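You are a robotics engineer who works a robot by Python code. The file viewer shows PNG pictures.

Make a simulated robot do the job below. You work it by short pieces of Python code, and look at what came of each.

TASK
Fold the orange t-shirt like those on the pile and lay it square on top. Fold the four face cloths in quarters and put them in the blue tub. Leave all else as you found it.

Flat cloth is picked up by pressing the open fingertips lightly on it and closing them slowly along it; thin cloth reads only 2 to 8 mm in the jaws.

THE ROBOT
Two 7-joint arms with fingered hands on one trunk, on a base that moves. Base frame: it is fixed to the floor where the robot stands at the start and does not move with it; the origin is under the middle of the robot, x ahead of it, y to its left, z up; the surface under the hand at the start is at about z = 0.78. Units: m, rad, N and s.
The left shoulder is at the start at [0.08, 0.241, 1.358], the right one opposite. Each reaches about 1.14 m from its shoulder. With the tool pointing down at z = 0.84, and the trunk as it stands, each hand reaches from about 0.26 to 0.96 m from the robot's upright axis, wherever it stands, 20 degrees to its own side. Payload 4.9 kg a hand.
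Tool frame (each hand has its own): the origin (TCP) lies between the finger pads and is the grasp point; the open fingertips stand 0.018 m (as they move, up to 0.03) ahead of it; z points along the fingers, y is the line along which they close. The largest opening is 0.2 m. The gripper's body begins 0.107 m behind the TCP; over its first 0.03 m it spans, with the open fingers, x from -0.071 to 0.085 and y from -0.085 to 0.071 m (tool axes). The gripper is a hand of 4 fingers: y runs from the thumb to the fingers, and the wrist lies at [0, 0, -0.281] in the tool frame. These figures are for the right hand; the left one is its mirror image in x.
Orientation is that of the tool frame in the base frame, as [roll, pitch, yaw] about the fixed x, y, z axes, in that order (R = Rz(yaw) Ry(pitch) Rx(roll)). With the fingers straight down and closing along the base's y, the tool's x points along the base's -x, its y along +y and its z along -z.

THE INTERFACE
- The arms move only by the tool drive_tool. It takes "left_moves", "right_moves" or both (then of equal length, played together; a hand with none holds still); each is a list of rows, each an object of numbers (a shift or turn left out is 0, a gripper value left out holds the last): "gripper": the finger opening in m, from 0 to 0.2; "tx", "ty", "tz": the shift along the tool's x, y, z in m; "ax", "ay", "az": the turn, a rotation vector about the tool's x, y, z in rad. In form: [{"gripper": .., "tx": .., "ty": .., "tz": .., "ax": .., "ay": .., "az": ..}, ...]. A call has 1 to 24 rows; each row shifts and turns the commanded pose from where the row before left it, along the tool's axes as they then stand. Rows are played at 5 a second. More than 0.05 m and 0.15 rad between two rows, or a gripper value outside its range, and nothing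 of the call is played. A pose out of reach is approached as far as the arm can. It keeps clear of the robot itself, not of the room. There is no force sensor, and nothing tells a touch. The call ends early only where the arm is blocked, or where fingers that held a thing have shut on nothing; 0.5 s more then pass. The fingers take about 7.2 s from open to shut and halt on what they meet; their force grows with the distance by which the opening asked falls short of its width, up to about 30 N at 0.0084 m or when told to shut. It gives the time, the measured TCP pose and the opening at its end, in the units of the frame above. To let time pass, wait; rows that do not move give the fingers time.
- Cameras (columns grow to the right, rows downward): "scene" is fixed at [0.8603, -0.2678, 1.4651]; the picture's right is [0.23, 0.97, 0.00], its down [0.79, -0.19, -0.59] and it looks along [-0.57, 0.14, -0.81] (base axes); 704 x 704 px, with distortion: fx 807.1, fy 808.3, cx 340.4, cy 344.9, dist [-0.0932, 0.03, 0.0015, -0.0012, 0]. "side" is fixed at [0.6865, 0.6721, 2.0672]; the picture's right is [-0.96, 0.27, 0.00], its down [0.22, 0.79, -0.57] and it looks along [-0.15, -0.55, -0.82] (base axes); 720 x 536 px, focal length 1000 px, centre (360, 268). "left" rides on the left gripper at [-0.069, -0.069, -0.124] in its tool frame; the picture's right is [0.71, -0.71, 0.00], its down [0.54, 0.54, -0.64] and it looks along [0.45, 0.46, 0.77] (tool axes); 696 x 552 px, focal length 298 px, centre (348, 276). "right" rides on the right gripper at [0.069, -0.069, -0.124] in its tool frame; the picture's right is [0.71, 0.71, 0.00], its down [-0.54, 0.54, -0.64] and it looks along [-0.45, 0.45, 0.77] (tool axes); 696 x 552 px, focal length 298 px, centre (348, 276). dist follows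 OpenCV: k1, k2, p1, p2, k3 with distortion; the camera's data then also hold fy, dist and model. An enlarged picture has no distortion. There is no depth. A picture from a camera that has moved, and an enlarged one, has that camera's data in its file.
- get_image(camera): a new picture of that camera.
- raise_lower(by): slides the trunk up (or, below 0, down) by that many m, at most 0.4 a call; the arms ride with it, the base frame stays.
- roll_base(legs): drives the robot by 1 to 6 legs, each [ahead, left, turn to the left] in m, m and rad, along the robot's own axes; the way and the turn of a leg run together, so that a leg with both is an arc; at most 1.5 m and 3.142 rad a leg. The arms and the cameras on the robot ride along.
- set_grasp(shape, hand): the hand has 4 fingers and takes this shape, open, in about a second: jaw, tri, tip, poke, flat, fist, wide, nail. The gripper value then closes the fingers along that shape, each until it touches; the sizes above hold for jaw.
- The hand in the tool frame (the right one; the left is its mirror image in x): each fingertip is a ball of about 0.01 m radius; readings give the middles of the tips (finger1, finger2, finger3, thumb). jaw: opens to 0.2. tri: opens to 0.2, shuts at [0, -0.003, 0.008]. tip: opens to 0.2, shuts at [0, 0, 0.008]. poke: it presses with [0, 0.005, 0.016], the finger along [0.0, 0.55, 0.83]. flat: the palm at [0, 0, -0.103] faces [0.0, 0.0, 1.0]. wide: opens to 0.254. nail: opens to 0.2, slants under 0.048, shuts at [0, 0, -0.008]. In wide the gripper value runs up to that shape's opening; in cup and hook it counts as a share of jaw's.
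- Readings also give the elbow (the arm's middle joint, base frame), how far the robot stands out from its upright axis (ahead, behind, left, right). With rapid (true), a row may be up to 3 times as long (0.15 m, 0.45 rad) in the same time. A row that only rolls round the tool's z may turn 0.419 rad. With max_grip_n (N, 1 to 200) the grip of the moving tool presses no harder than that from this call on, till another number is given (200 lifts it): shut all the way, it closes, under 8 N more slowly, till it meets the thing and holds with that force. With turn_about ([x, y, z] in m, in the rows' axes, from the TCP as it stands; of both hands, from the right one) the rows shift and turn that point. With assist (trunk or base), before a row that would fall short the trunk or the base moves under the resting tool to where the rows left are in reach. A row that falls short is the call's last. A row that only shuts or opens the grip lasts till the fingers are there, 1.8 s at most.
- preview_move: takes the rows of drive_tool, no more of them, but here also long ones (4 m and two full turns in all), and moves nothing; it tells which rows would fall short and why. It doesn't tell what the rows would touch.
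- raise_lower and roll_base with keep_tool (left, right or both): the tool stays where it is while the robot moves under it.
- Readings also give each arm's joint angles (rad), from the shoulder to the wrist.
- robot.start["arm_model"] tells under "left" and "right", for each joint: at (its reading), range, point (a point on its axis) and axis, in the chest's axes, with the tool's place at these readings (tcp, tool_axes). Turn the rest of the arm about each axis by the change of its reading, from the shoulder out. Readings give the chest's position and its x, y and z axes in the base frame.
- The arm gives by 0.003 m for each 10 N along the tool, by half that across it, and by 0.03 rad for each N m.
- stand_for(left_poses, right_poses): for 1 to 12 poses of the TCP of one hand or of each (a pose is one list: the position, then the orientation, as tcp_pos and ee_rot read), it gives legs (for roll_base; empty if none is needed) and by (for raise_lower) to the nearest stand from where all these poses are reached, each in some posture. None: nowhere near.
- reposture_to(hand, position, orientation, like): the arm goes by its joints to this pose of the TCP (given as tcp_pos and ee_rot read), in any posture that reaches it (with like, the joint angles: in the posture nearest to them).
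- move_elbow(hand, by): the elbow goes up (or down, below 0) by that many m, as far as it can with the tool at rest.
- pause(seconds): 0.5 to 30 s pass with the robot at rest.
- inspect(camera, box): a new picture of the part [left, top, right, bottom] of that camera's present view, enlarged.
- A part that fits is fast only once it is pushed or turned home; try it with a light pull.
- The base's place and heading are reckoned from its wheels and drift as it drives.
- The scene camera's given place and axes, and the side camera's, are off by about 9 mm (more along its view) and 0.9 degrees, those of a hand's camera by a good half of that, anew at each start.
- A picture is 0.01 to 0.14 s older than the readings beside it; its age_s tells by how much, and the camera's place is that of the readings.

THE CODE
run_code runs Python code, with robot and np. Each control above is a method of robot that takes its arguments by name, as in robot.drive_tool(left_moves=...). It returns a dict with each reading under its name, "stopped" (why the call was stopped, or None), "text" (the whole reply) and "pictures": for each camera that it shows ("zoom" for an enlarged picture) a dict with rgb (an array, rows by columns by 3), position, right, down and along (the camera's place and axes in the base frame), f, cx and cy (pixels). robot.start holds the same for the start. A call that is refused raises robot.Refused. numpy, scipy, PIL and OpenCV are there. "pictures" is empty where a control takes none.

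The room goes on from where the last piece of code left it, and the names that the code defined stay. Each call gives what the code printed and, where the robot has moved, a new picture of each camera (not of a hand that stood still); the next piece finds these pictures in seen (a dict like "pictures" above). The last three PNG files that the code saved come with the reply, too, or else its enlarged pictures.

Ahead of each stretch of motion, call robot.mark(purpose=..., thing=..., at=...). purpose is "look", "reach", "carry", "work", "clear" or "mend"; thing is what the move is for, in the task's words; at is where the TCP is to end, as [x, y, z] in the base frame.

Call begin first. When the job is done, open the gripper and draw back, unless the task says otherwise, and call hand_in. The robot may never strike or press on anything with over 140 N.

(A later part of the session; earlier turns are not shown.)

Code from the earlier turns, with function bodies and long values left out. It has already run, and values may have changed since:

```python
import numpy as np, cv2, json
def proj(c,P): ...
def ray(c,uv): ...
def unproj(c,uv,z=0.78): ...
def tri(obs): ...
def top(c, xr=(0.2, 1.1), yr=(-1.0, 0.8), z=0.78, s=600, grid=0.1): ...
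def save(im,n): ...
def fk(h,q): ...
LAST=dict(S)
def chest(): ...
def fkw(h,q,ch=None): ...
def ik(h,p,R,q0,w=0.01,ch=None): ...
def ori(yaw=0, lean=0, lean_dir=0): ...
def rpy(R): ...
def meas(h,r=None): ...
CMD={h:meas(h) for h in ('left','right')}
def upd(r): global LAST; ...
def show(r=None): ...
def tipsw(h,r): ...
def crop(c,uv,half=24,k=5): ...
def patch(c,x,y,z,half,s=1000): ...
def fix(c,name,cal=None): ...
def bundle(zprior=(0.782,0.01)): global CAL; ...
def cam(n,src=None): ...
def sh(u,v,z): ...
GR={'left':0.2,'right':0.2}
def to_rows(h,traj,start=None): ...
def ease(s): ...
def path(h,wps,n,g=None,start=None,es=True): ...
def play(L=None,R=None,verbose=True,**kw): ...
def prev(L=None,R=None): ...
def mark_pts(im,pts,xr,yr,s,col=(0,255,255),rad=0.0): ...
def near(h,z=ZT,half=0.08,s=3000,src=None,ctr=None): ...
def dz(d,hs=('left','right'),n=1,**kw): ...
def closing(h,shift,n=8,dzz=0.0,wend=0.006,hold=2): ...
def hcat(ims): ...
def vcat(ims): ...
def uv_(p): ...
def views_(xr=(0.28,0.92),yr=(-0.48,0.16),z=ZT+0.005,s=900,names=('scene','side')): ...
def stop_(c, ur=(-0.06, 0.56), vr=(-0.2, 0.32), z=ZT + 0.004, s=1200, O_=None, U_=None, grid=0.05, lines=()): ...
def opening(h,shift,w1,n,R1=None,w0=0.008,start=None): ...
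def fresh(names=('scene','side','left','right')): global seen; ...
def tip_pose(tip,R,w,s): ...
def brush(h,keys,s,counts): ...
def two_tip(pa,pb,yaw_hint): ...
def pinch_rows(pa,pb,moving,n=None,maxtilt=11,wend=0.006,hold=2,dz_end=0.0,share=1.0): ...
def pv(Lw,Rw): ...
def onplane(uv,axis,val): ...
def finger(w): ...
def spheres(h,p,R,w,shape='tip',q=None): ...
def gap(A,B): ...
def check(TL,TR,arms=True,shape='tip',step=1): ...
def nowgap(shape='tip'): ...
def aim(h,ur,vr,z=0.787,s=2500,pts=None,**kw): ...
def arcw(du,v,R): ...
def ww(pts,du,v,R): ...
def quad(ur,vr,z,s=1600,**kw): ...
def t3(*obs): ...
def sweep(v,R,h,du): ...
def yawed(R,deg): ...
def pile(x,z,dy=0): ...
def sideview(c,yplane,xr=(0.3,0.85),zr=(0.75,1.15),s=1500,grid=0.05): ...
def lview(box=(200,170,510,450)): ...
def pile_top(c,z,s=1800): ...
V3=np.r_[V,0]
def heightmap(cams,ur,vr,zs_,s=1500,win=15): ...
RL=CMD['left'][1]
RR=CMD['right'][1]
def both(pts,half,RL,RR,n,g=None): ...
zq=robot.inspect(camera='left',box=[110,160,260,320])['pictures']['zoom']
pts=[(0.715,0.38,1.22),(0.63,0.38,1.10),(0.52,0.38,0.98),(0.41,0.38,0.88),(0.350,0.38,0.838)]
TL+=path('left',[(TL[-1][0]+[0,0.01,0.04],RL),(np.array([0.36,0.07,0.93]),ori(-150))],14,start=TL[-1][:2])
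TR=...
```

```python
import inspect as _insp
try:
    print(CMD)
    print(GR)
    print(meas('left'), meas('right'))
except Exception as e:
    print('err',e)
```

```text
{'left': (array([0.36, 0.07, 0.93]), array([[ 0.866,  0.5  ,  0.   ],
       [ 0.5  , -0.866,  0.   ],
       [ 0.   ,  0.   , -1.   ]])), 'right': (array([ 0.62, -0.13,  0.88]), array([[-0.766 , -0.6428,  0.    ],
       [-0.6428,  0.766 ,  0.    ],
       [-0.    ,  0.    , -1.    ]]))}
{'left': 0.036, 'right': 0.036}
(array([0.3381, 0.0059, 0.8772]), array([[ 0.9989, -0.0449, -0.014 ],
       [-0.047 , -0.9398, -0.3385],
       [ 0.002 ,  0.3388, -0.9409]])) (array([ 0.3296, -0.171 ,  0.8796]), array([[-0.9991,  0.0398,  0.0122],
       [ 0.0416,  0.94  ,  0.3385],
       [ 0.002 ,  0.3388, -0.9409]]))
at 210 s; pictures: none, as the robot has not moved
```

```python
CMD['left']=meas('left'); CMD['right']=meas('right')
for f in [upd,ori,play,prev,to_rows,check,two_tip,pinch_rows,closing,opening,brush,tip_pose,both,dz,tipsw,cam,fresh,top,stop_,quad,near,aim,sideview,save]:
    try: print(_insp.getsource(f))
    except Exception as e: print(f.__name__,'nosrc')
```

```text
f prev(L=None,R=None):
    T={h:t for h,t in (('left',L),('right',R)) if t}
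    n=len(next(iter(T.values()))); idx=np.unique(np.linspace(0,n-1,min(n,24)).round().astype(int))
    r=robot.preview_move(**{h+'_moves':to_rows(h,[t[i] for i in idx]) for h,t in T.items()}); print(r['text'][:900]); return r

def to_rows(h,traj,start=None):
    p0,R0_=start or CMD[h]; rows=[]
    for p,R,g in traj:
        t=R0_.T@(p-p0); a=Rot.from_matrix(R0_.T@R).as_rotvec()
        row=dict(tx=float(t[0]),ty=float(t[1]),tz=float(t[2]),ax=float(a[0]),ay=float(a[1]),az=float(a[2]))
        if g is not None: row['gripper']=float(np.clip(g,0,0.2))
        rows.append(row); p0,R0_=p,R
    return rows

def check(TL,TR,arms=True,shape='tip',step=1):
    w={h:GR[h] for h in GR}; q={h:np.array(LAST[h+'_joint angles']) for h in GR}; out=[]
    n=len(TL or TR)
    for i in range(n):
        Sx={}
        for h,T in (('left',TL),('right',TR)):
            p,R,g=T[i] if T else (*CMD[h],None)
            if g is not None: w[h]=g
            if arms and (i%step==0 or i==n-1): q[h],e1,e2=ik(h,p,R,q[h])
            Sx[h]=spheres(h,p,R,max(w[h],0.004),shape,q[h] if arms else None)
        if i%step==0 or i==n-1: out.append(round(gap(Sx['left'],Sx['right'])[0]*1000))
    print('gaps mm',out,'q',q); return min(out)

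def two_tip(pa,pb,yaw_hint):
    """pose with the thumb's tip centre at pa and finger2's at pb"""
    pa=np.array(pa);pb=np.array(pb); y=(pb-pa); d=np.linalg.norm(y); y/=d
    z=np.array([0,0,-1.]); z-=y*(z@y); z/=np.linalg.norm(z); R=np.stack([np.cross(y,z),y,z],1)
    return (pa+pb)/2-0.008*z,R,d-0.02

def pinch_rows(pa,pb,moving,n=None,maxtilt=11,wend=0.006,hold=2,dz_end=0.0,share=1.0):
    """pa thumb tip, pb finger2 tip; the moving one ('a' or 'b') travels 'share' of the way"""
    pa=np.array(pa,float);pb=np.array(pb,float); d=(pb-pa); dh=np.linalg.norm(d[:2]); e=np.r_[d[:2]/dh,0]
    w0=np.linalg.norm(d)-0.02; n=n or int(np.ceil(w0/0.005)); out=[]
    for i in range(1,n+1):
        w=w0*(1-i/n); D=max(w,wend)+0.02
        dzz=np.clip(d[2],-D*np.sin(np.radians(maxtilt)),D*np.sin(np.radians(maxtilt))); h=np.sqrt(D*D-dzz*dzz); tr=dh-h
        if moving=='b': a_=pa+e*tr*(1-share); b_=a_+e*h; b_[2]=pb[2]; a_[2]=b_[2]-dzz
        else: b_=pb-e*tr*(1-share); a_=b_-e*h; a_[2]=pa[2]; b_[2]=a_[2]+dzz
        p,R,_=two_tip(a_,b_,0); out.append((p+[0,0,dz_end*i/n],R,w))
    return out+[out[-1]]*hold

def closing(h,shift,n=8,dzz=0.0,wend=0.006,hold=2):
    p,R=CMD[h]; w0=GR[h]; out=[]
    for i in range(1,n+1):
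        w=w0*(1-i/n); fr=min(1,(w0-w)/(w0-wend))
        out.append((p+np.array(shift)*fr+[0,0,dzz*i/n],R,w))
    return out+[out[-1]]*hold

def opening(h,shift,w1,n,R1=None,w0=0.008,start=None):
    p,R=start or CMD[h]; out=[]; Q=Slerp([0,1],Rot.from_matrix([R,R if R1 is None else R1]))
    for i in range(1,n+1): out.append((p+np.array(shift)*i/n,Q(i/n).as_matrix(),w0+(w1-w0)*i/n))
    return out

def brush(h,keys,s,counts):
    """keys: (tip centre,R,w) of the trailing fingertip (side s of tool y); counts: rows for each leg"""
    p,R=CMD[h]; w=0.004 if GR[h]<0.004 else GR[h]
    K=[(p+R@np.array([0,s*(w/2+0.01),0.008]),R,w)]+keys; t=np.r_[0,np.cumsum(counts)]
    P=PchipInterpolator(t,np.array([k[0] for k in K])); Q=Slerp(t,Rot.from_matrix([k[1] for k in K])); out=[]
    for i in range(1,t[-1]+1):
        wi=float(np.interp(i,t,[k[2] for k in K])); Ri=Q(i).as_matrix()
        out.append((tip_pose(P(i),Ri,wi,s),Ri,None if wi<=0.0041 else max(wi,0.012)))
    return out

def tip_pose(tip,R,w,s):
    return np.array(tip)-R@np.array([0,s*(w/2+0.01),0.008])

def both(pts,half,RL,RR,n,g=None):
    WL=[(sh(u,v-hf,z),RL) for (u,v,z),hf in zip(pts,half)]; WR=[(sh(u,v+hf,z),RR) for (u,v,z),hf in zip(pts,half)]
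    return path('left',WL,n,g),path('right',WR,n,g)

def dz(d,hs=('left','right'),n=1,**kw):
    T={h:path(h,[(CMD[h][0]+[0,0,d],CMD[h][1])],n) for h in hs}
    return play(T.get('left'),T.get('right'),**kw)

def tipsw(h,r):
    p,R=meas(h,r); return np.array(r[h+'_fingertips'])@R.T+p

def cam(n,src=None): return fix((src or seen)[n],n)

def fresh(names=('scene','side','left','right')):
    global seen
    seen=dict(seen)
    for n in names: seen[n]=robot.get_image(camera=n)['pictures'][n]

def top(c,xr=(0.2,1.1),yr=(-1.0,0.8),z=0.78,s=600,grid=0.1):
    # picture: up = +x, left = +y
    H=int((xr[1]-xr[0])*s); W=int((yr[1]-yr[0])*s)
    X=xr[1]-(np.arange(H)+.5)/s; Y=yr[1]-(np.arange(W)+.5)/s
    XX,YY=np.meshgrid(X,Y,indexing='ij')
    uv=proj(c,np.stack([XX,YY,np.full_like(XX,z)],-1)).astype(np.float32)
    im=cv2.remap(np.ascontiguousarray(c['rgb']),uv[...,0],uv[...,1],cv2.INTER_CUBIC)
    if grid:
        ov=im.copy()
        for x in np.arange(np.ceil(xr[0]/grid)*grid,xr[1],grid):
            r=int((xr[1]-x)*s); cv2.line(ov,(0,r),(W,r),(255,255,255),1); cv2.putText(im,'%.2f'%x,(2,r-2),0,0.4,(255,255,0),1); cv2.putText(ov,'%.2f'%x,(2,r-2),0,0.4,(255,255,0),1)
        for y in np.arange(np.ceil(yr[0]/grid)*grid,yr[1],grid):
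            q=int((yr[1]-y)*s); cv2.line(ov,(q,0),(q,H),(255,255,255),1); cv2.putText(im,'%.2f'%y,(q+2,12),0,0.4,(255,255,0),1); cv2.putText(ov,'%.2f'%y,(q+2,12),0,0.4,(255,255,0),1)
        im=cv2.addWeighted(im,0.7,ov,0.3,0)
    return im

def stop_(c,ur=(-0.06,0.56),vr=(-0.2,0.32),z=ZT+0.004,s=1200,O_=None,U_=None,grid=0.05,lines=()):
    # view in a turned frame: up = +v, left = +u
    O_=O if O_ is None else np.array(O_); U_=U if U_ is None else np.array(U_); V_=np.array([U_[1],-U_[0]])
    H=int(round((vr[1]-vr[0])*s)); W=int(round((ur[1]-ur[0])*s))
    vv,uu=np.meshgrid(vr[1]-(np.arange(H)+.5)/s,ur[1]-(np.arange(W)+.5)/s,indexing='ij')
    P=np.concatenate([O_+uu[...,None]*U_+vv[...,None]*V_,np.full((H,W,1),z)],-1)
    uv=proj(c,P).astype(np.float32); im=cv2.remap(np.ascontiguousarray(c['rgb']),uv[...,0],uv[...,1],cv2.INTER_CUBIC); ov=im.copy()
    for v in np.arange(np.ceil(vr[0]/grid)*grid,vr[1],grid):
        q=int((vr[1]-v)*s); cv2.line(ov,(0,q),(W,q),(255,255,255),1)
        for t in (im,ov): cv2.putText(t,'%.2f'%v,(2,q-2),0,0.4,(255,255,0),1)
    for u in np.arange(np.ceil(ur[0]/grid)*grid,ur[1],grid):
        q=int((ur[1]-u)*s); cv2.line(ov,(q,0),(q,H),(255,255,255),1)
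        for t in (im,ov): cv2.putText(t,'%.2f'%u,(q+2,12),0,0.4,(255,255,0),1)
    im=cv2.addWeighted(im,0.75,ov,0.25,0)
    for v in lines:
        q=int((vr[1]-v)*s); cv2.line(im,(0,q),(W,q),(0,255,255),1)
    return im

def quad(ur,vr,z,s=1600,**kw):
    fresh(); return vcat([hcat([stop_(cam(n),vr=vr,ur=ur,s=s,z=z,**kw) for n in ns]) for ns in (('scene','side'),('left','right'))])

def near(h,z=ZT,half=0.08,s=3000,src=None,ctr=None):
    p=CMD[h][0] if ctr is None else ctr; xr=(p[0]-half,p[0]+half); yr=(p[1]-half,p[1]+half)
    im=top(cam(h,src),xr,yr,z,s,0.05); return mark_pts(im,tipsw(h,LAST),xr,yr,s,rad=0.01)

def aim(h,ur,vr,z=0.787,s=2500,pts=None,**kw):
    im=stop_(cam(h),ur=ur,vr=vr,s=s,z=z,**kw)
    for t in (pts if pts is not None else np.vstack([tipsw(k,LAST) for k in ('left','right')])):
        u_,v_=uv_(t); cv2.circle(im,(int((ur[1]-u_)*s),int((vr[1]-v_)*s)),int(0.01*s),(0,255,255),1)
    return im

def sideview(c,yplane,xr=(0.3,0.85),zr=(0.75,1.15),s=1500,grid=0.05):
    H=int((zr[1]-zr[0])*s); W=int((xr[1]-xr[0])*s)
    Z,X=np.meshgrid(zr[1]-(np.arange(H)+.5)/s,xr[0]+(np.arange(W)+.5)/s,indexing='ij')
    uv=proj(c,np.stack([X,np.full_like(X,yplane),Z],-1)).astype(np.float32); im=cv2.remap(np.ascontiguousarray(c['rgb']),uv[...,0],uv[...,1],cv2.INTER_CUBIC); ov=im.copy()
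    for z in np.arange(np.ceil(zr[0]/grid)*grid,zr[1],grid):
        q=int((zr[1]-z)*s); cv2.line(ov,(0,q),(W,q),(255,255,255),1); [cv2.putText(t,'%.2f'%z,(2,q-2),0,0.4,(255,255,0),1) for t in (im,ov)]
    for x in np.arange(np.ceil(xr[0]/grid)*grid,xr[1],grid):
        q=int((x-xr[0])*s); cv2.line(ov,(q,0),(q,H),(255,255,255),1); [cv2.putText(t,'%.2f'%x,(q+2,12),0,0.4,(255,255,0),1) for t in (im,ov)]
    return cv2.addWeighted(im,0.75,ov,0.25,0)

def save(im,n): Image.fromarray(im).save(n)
at 210 s; pictures: none, as the robot has not moved
```

```python
P=fresh()
print(type(P), P.keys() if hasattr(P,'keys') else None)
save(P['scene']['rgb'],'a1'); save(P['side']['rgb'],'a2'); save(hcat([P['left']['rgb'],P['right']['rgb']]),'a3')
```

```text
<class 'NoneType'> None
Traceback (most recent call last):
  File "code85", line 4, in <module>
    save(P['scene']['rgb'],'a1'); save(P['side']['rgb'],'a2'); save(hcat([P['left']['rgb'],P['right']['rgb']]),'a3')
         ~^^^^^^^^^
TypeError: 'NoneType' object is not subscriptable
at 210 s; pictures: none, as the robot has not moved
```

```python
fresh()
P=seen
save(P['scene']['rgb'],'a1.png'); save(P['side']['rgb'],'a2.png'); save(hcat([P['left']['rgb'],P['right']['rgb']]),'a3.png')
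```

```text
at 210 s; pictures: a1.png, a2.png, a3.png
```

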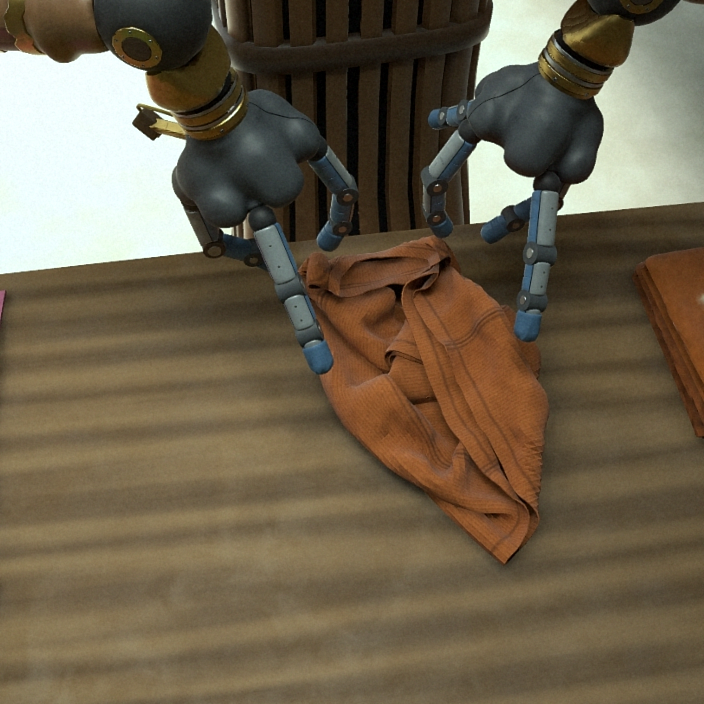

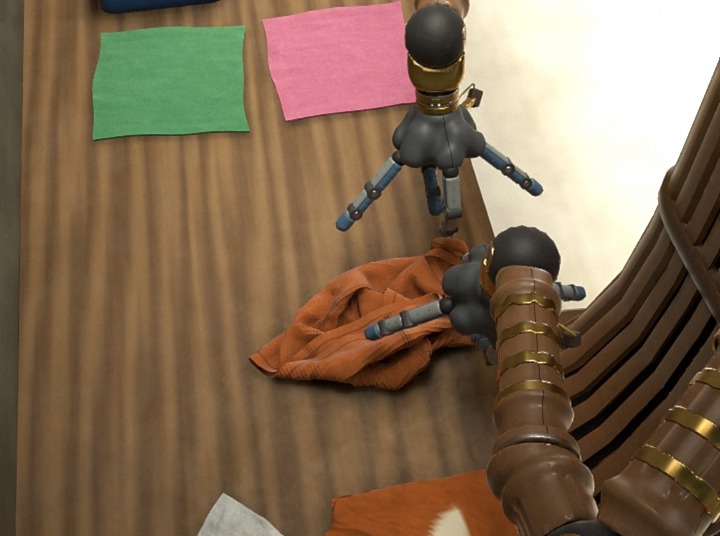

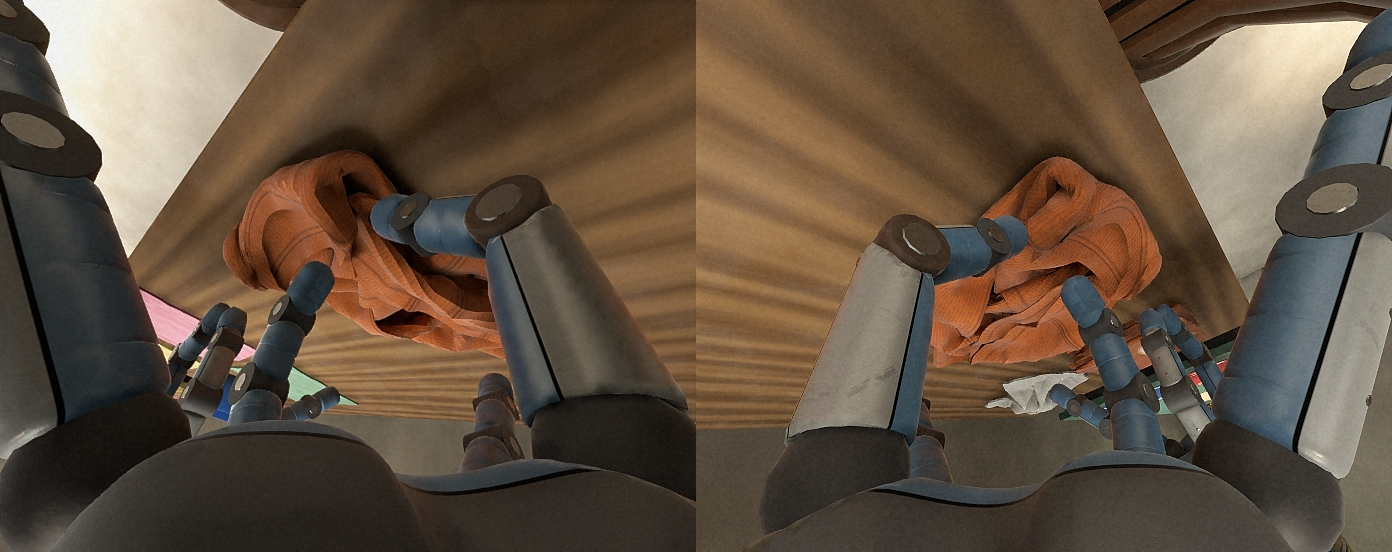

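```python
z1=robot.inspect(camera='scene',box=[280,220,580,580])['pictures']['zoom']
z2=robot.inspect(camera='scene',box=[370,225,490,345])['pictures']['zoom']
z3=robot.inspect(camera='side',box=[235,215,505,415])['pictures']['zoom']
save(z1['rgb'],'a1.png'); save(z2['rgb'],'a2.png'); save(z3['rgb'],'a3.png')
print(z1['rgb'].shape,z2['rgb'].shape,z3['rgb'].shape)
```

```text
(704, 704, 3) (704, 704, 3) (536, 720, 3)
at 210 s; pictures: a1.png, a2.png, a3.png
```

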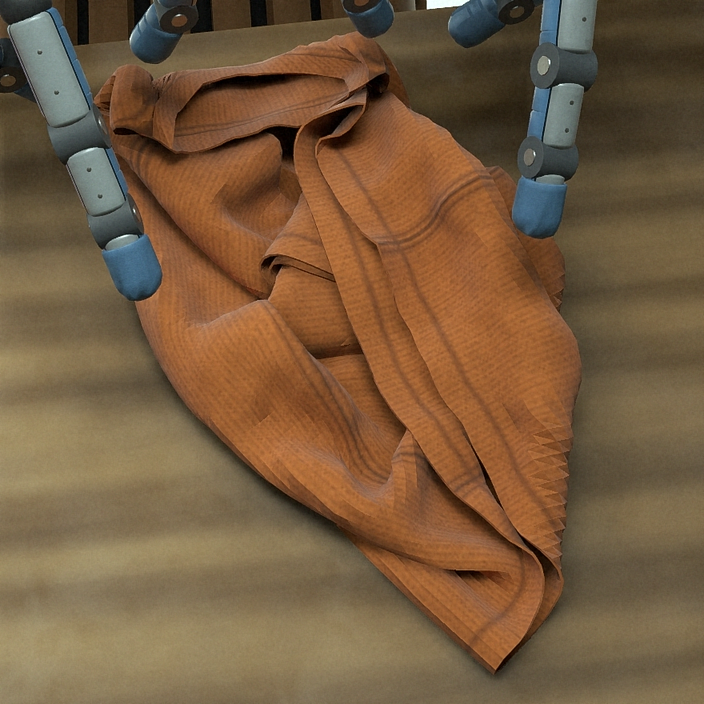

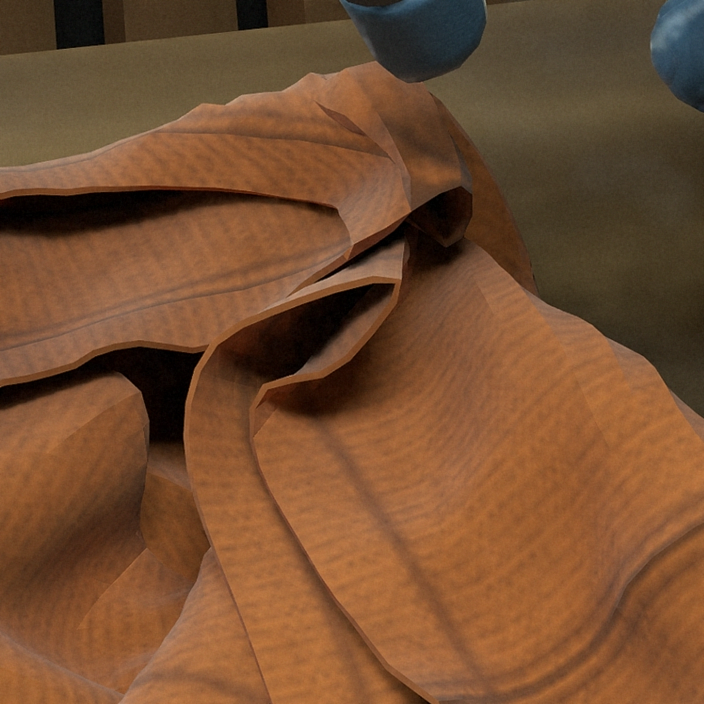

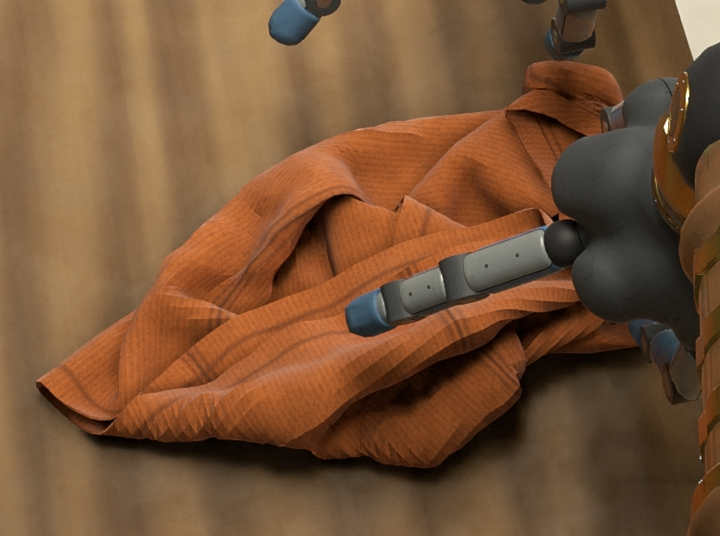

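```python
z4=robot.inspect(camera='left',box=[215,135,465,345])['pictures']['zoom']
z5=robot.inspect(camera='right',box=[235,145,485,375])['pictures']['zoom']
save(z4['rgb'],'a1.png'); save(z5['rgb'],'a2.png')
```

```text
at 210 s; pictures: a1.png, a2.png
```

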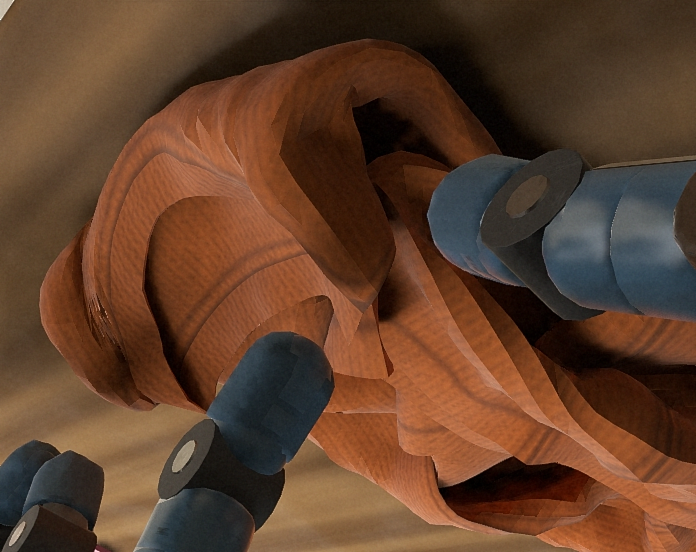

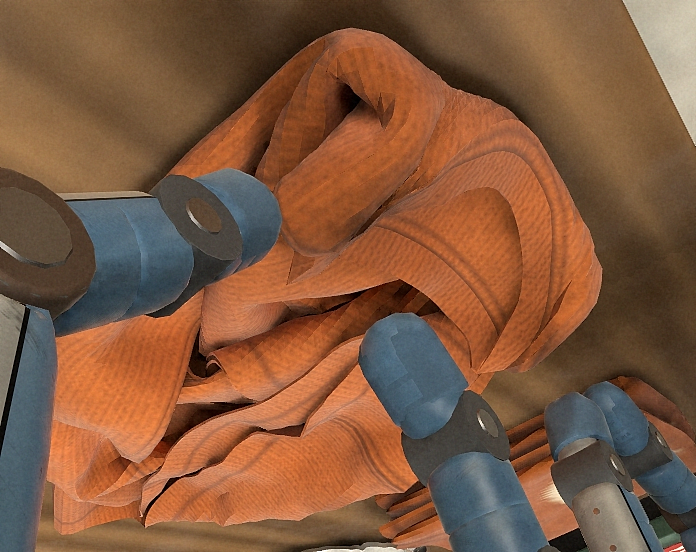

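```python
Z1=fix(z1,'scene');Z2=fix(z2,'scene');Z3=fix(z3,'side');Z4=fix(z4,'left');Z5=fix(z5,'right')
def T3(*obs):
    p,e=tri([(c,np.array(uv,float)) for c,uv in obs]); print(p.round(4),e); return p
def epi(c,uv,others,zs=np.arange(0.78,0.86,0.01)):
    ims=[]
    for o in others:
        im=np.ascontiguousarray(o['rgb']).copy()
        for k,uvk in enumerate(uv):
            col=[(0,255,255),(0,255,0),(255,0,255),(255,255,0),(80,120,255)][k%5]
            for z in zs:
                q=proj(o,unproj(c,np.array(uvk,float),z)); cv2.circle(im,(int(q[0]),int(q[1])),2,col,-1); cv2.putText(im,'%d'%round((z-0.78)*100),(int(q[0])+3,int(q[1])),0,0.35,col,1)
        ims.append(im)
    return ims
ims=epi(Z2,[(400,282),(212,348),(258,392),(432,700)],[Z3,Z4,Z5])
for i,im in enumerate(ims): save(im,'a%d.png'%(i+1))
T3((Z1,(497,672)),(Z3,(37,383)))
```

```text
[ 0.6505 -0.06    0.7883] [array([-1.9, -2.9]), array([-2.3,  1.5])]
at 210 s; pictures: a1.png, a2.png, a3.png
```

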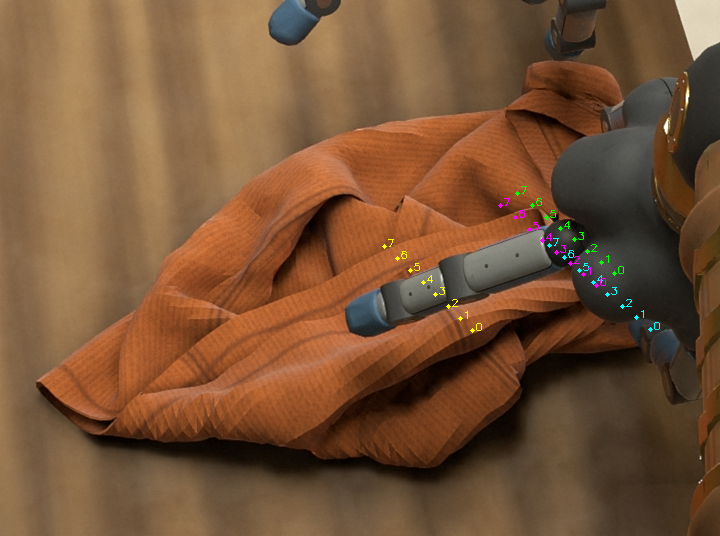

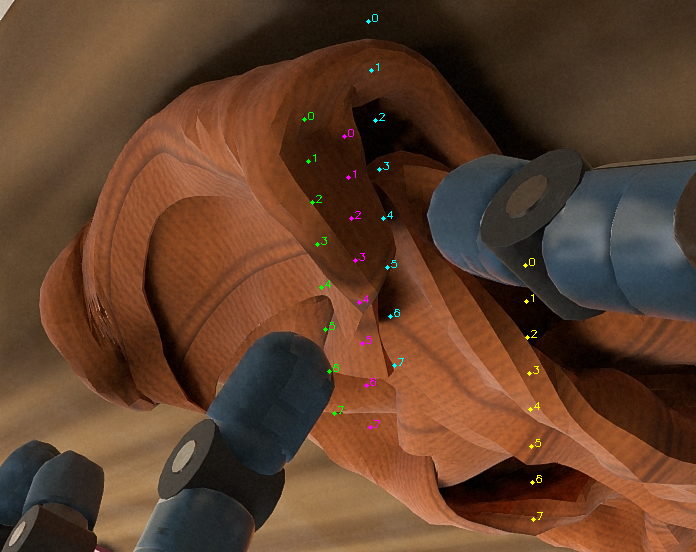

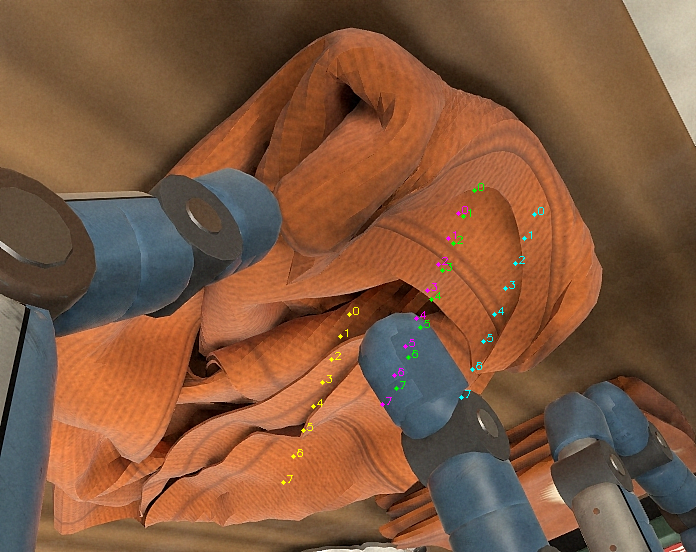

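```python
for uv in [(400,282),(212,348),(258,392),(432,700),(190,430),(215,560)]: print(uv,unproj(Z2,np.array(uv,float),0.83).round(4))
save(top(Z1,(0.28,0.56),(-0.2,0.08),0.83,2800,0.02),'a1.png')
save(top(Z1,(0.53,0.70),(-0.15,0.02),0.786,4000,0.02),'a2.png')
print(LAST['left_joint angles'],LAST['right_joint angles'])
for h in ('left','right'):
    print(h,[ (j['range']) for j in robot.start['arm_model'][h]['joints']] if 'joints' in robot.start['arm_model'][h] else robot.start['arm_model'][h])
```

```text
(400, 282) [ 0.3549 -0.0282  0.83  ]
(212, 348) [ 0.3615 -0.065   0.83  ]
(258, 392) [ 0.3729 -0.0601  0.83  ]
(432, 700) [ 0.4426 -0.0516  0.83  ]
(190, 430) [ 0.3782 -0.0741  0.83  ]
(215, 560) [ 0.4062 -0.0781  0.83  ]
[0.672, 1.396, -2.192, 2.459, 0.846, -1.014, 0.342] [1.546, 1.105, -2.203, 2.562, 0.942, -1.339, -0.403]
left {'at': [-1.50884, 1.29329, 1.74987, 2.16159, -1.24058, -1.58162, 0.89378], 'range': [[-1.8675, 1.8675], [-1.15192, 2.16421], [-2.56563, 2.56563], [0.03491, 2.56563], [-2.86234, 2.86234], [-2.00713, 2.00713], [-3.00197, 3.00197]], 'point': [[0.0777, 0.2432, 0.1092], [0.0779, 0.243, -0.0011], [0.0859, 0.1142, -0.0377], [0.1453, -0.1819, -0.13], [0.2729, -0.1297, -0.1419], [0.4918, 0.046, -0.1389], [0.492, 0.0458, -0.2089]], 'axis': [[-0.0016, 0.0015, 1.0], [-0.9981, -0.062, -0.0015], [-0.06, 0.9603, 0.2724], [0.193, -0.2566, 0.9471], [-0.7799, -0.6258, -0.0107], [0.6258, -0.7799, 0.0035], [-0.002, 0.0028, 1.0]], 'slides': [False, False, False, False, False, False, False], 'tcp': [0.4924, 0.0452, -0.4196], 'tool_axes': [[-1.0, 0.0009, -0.002], [0.0009, 1.0, -0.0028], [0.002, -0.0028, -1.0]]}
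right {'at': [1.26013, 1.383, -1.65352, 2.07467, 1.36659, -1.59052, -0.74979], 'range': [[-1.8675, 1.8675], [-1.15192, 2.16421], [-2.56563, 2.56563], [0.03491, 2.56563], [-2.86234, 2.86234], [-2.00713, 2.00713], [-3.00197, 3.00197]], 'point': [[0.0777, -0.2387, 0.1099], [0.0779, -0.2389, -0.0004], [0.1182, -0.3644, -0.0252], [0.2514, -0.6441, -0.0864], [0.3712, -0.575, -0.0921], [0.5626, -0.3697, -0.0868], [0.5627, -0.3699, -0.1568]], 'axis': [[0.0016, -0.0015, -1.0], [-0.9521, -0.3057, -0.001], [0.3006, -0.9357, -0.1848], [0.134, -0.1504, 0.9795], [0.6818, 0.7313, 0.019], [0.7314, -0.6819, 0.0023], [0.0012, -0.002, -1.0]], 'slides': [False, False, False, False, False, False, False], 'tcp': [0.5629, -0.3703, -0.3675], 'tool_axes': [[-1.0, 0.0006, -0.0012], [0.0006, 1.0, -0.002], [0.0012, -0.002, -1.0]]}
at 210 s; pictures: a1.png, a2.png
```

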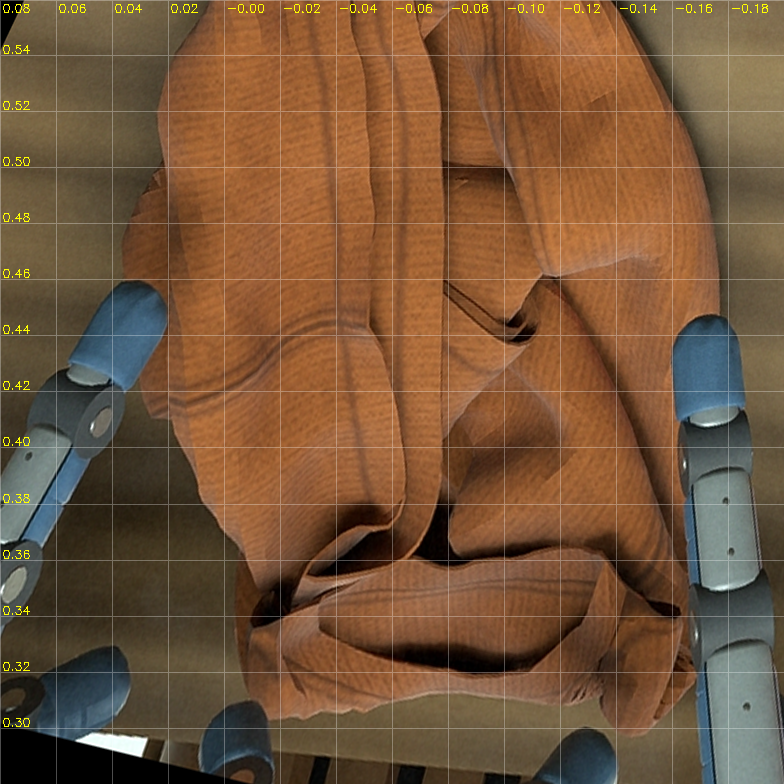

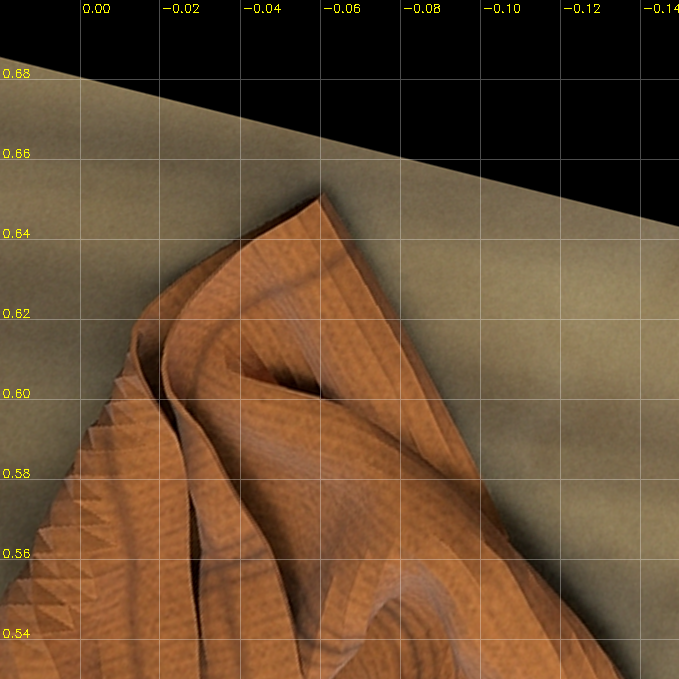

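```python
T3((Z1,(262,262)),(Z3,(403,197)))
T3((Z1,(268,300)),(Z3,(365,200)))
T3((Z2,(212,348)),(Z3,(540,210)),(Z4,(328,298)))
ims=epi(Z1,[(300,195),(283,140),(262,262),(385,130),(360,180)],[Z3,Z5],zs=np.arange(0.78,0.85,0.01))
for i,im in enumerate(ims): save(im,'a%d.png'%(i+1))
```

```text
[ 0.4305 -0.1067  0.8157] [array([-0.4, -0.5]), array([-0.4,  0.4])]
[ 0.452  -0.1103  0.8149] [array([-1.4, -1.9]), array([-1.4,  1.5])]
[ 0.3597 -0.0665  0.8246] [array([-13.4,  13.4]), array([7.8, 9.5]), array([-4.8, 16.7])]
at 210 s; pictures: a1.png, a2.png
```

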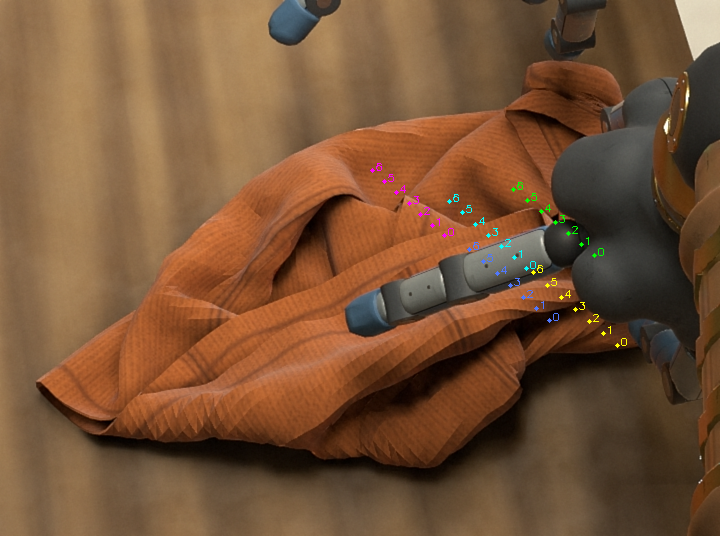

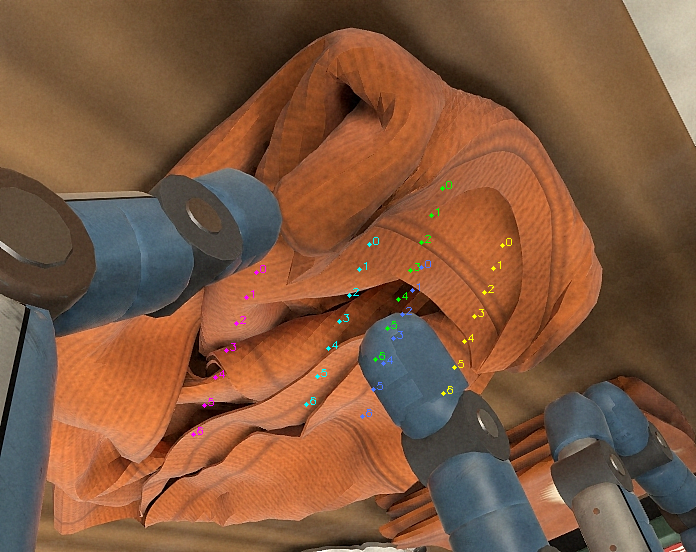

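```python
RLa=ori(172); RRa=ori(29)
pL=np.array([0.377,-0.063,0.872]); pR=np.array([0.631,-0.067,0.835])
n=12
TR=path('right',[([0.47,-0.17,0.89],ori(10,8,90)),([0.60,-0.10,0.87],RRa),(pR,RRa)],n,g=0.030)
TL=path('left',[([0.355,0.0,0.885],ori(175,10,270)),(pL,RLa)],n)
check(TL,TR); r=prev(TL,TR)
```

```text
gaps mm [60, 61, 68, 81, 92, 78, 57, 35, 33, 48, 33, 16] q {'left': array([ 0.2206,  1.4518, -2.0273,  2.1768,  1.2005, -1.2752,  0.3294]), 'right': array([ 0.5815,  1.1888, -1.7681,  1.7121,  1.1622, -1.4418, -0.8816])}
every row is in reach
left fingertips at the last pose, as now bent (base frame): [[0.232, -0.043, 0.885], [0.373, -0.091, 0.863], [0.521, -0.083, 0.885], [0.38, -0.036, 0.864]]
right fingertips at the last pose, as now bent (base frame): [[0.503, -0.137, 0.847], [0.617, -0.041, 0.826], [0.758, 0.006, 0.847], [0.644, -0.09, 0.826]]
at 210 s; pictures: scene, side
```

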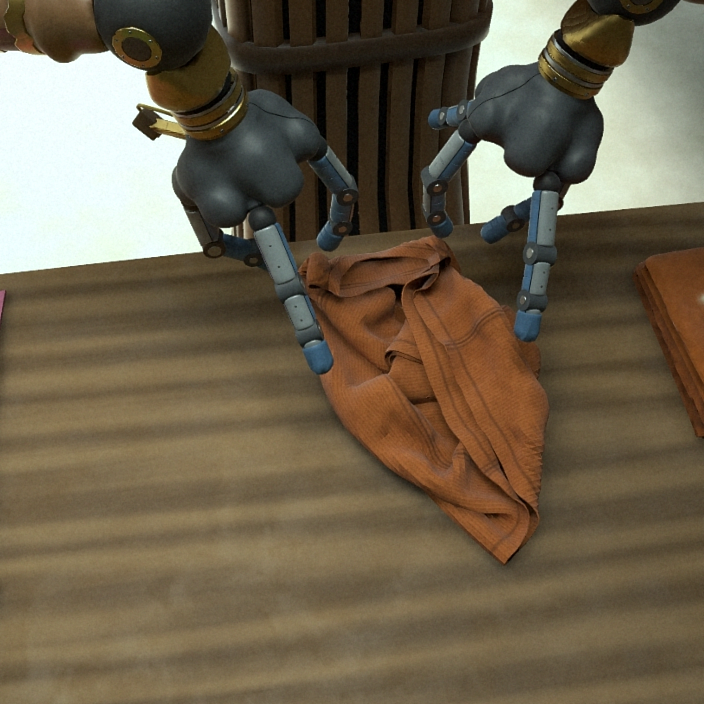

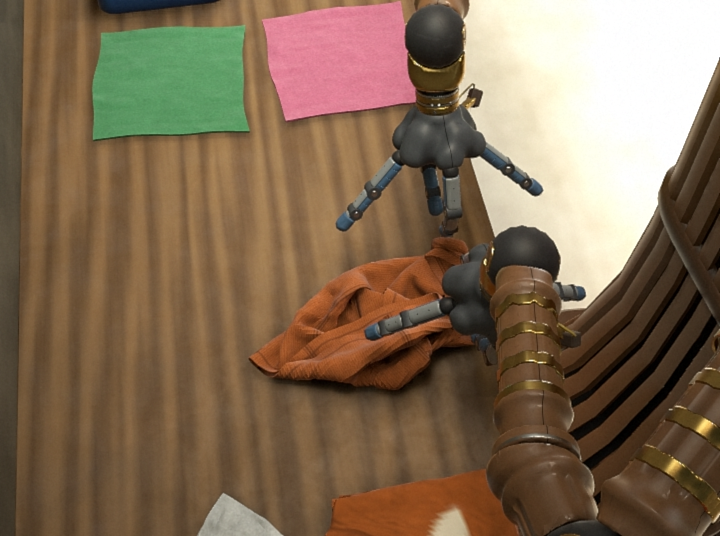

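```python
RLa=ori(183,5,0)
TR=path('right',[([0.47,-0.17,0.89],ori(10,8,90)),([0.60,-0.10,0.87],RRa),(pR,RRa)],n,g=0.030)
TL=path('left',[([0.355,0.0,0.885],ori(180,10,280)),(pL,RLa)],n)
g_=check(TL,TR)
if g_>15:
    robot.mark(purpose='mend',thing='orange t-shirt, both hem corners',at=[0.377,-0.063,0.822])
    play(TL,TR)
    fresh()
    save(hcat([near('left',z=0.825,half=0.07,s=4000),near('right',z=0.786,half=0.07,s=4000)]),'a1.png')
    save(robot.inspect(camera='left',box=[230,150,480,400])['pictures']['zoom']['rgb'],'a2.png')
```

```text
gaps mm [60, 61, 67, 79, 97, 90, 71, 47, 36, 42, 55, 41] q {'left': array([ 0.223 ,  1.3943, -2.0122,  2.2168,  1.0781, -1.3828,  0.5803]), 'right': array([ 0.5815,  1.1888, -1.7681,  1.7121,  1.1622, -1.4418, -0.8816])}
t 212.7 stopped None
left [ 0.3767 -0.0631  0.8721] err [-0.3 -0.1  0.1] rot [-0.1  0.  -0.2] grip 0.035 q [0.227, 1.391, -2.012, 2.227, 1.07, -1.388, 0.583]
right [ 0.6301 -0.0659  0.8341] err [-0.9  1.1 -0.9] rot [-0.3  0.3  0.3] grip 0.0313 q [0.579, 1.171, -1.752, 1.716, 1.147, -1.468, -0.885]
left tips [[-0.1457, -0.0006, -0.0124], [-0.0004, 0.0282, 0.0085], [0.1455, -0.0001, -0.0138], [-0.0003, -0.0275, 0.0086]]
right tips [[0.1455, 0.0001, -0.0124], [-0.0007, 0.0249, 0.0079], [-0.1466, -0.0001, -0.0131], [-0.0001, -0.0247, 0.0081]]
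at 213 s; pictures: scene, right, left, side, a1.png, a2.png
```

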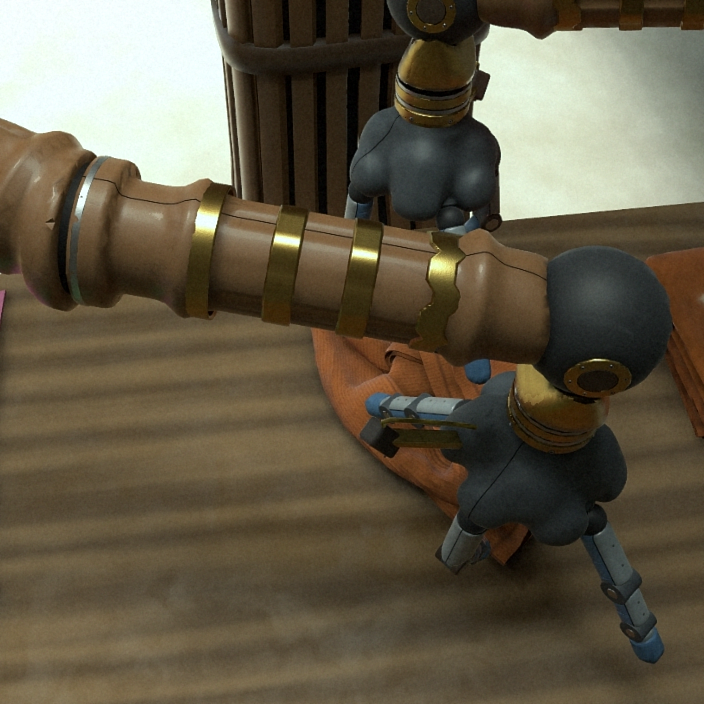

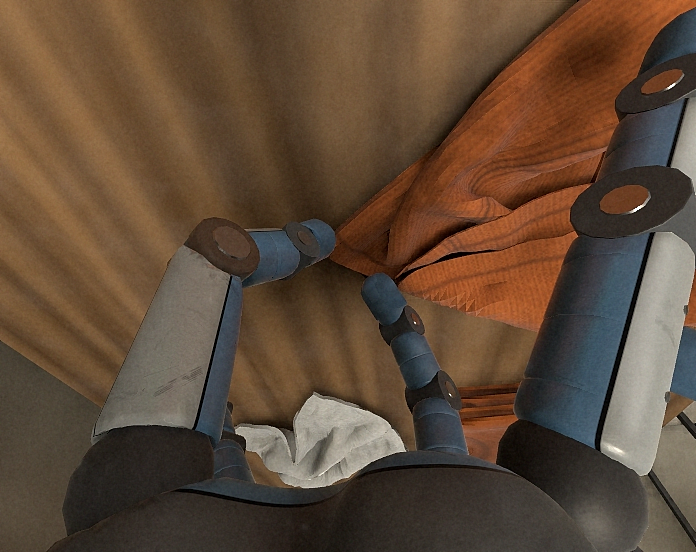

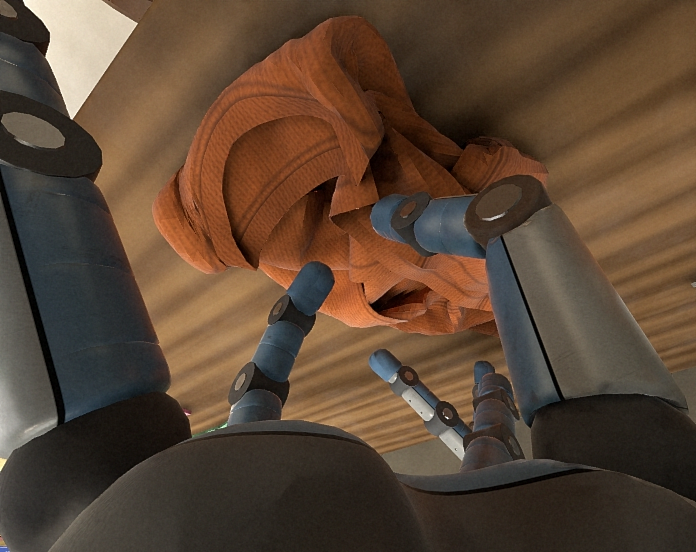

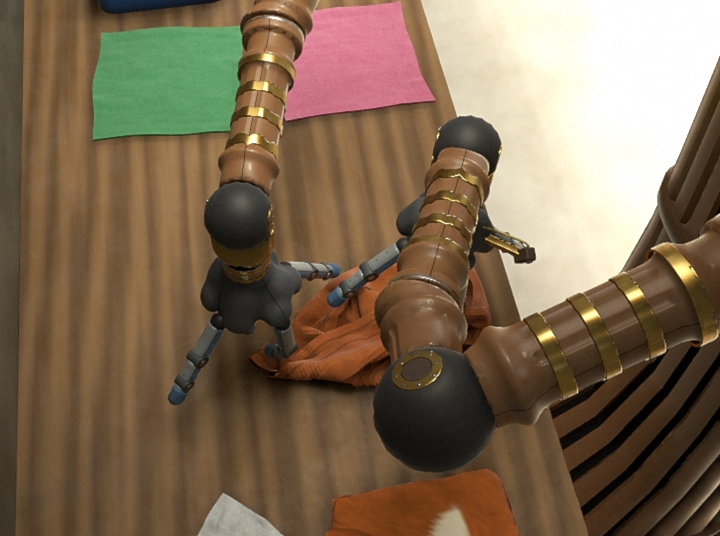

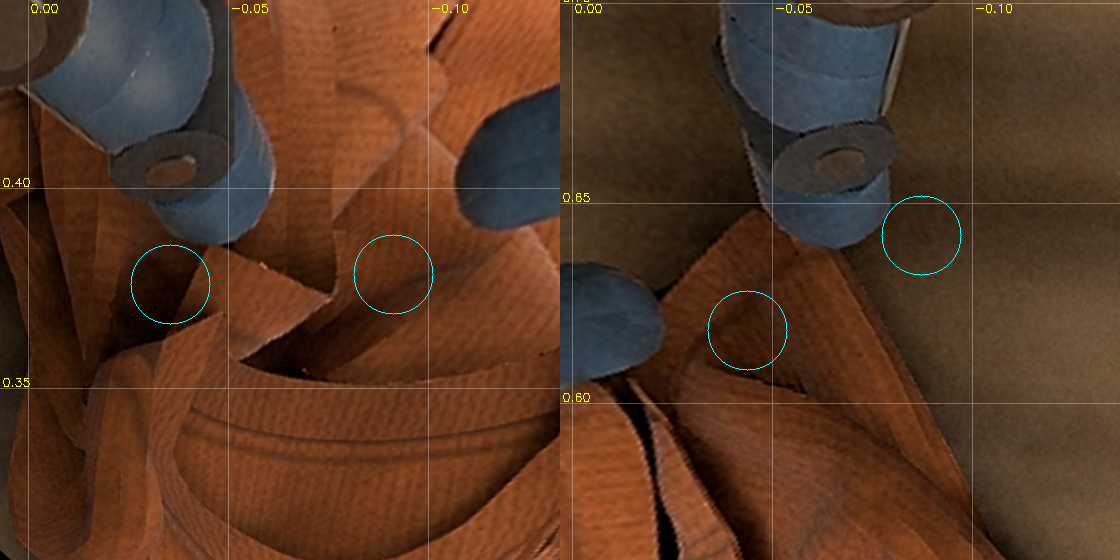

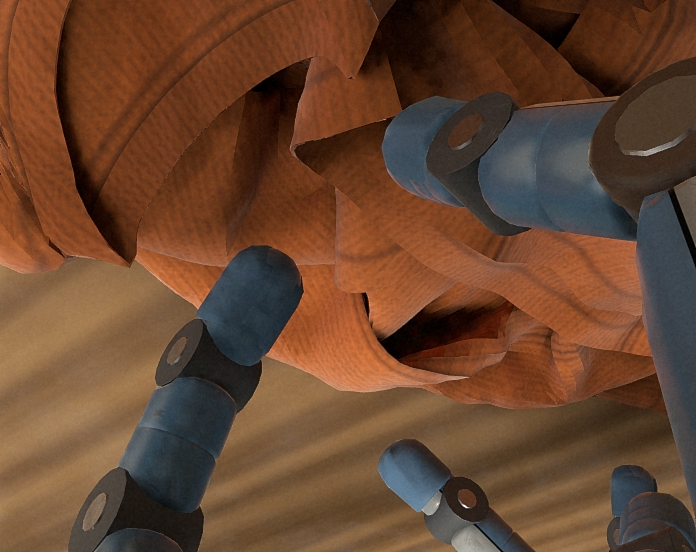

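```python
def pad(A,B):
    n=max(len(A),len(B)); return A+[A[-1]]*(n-len(A)),B+[B[-1]]*(n-len(B))
pa=np.array([0.6435,-0.0885,0.788]); pb=np.array([0.6195,-0.0455,0.7903])
p0,R0,w0=two_tip(pa,pb,0); print(w0)
TR=path('right',[(p0,R0)],4); 
pl=np.array([0.374,-0.063,0.827])
TL=path('left',[(pl,RLa)],4)
robot.mark(purpose='mend',thing='orange t-shirt, pinch both hem corners',at=list(map(float,pl)))
play(TL,TR,verbose=False)
TR=pinch_rows(pa,pb,'a',n=7); TL=closing('left',[0,0.006,0],n=7)
play(TL,TR)
fresh()
save(hcat([seen['left']['rgb'],seen['right']['rgb']]),'a1.png')
```

```text
0.029297971560704152
t 216.2 stopped None
left [ 0.3738 -0.0574  0.8274] err [-0.2 -0.4  0.4] rot [-0.2 -0.  -0.2] grip 0.0149 q [0.23, 1.34, -2.093, 2.182, 0.986, -1.342, 0.581]
right [ 0.625  -0.0564  0.7963] err [-1.2  1.  -0.8] rot [-0.3 -0.   0.5] grip 0.0198 q [0.595, 1.112, -1.768, 1.655, 1.159, -1.384, -0.96]
left tips [[-0.1159, 0.0002, 0.0056], [0.0005, 0.007, 0.0025], [0.1157, 0.0008, 0.0057], [-0.0005, -0.0123, 0.0051]]
right tips [[0.1261, 0.0, 0.0029], [-0.0003, 0.008, 0.0013], [-0.1165, 0.0, 0.0056], [0.0007, -0.0107, 0.0035]]
at 216 s; pictures: scene, right, left, side, a1.png
```

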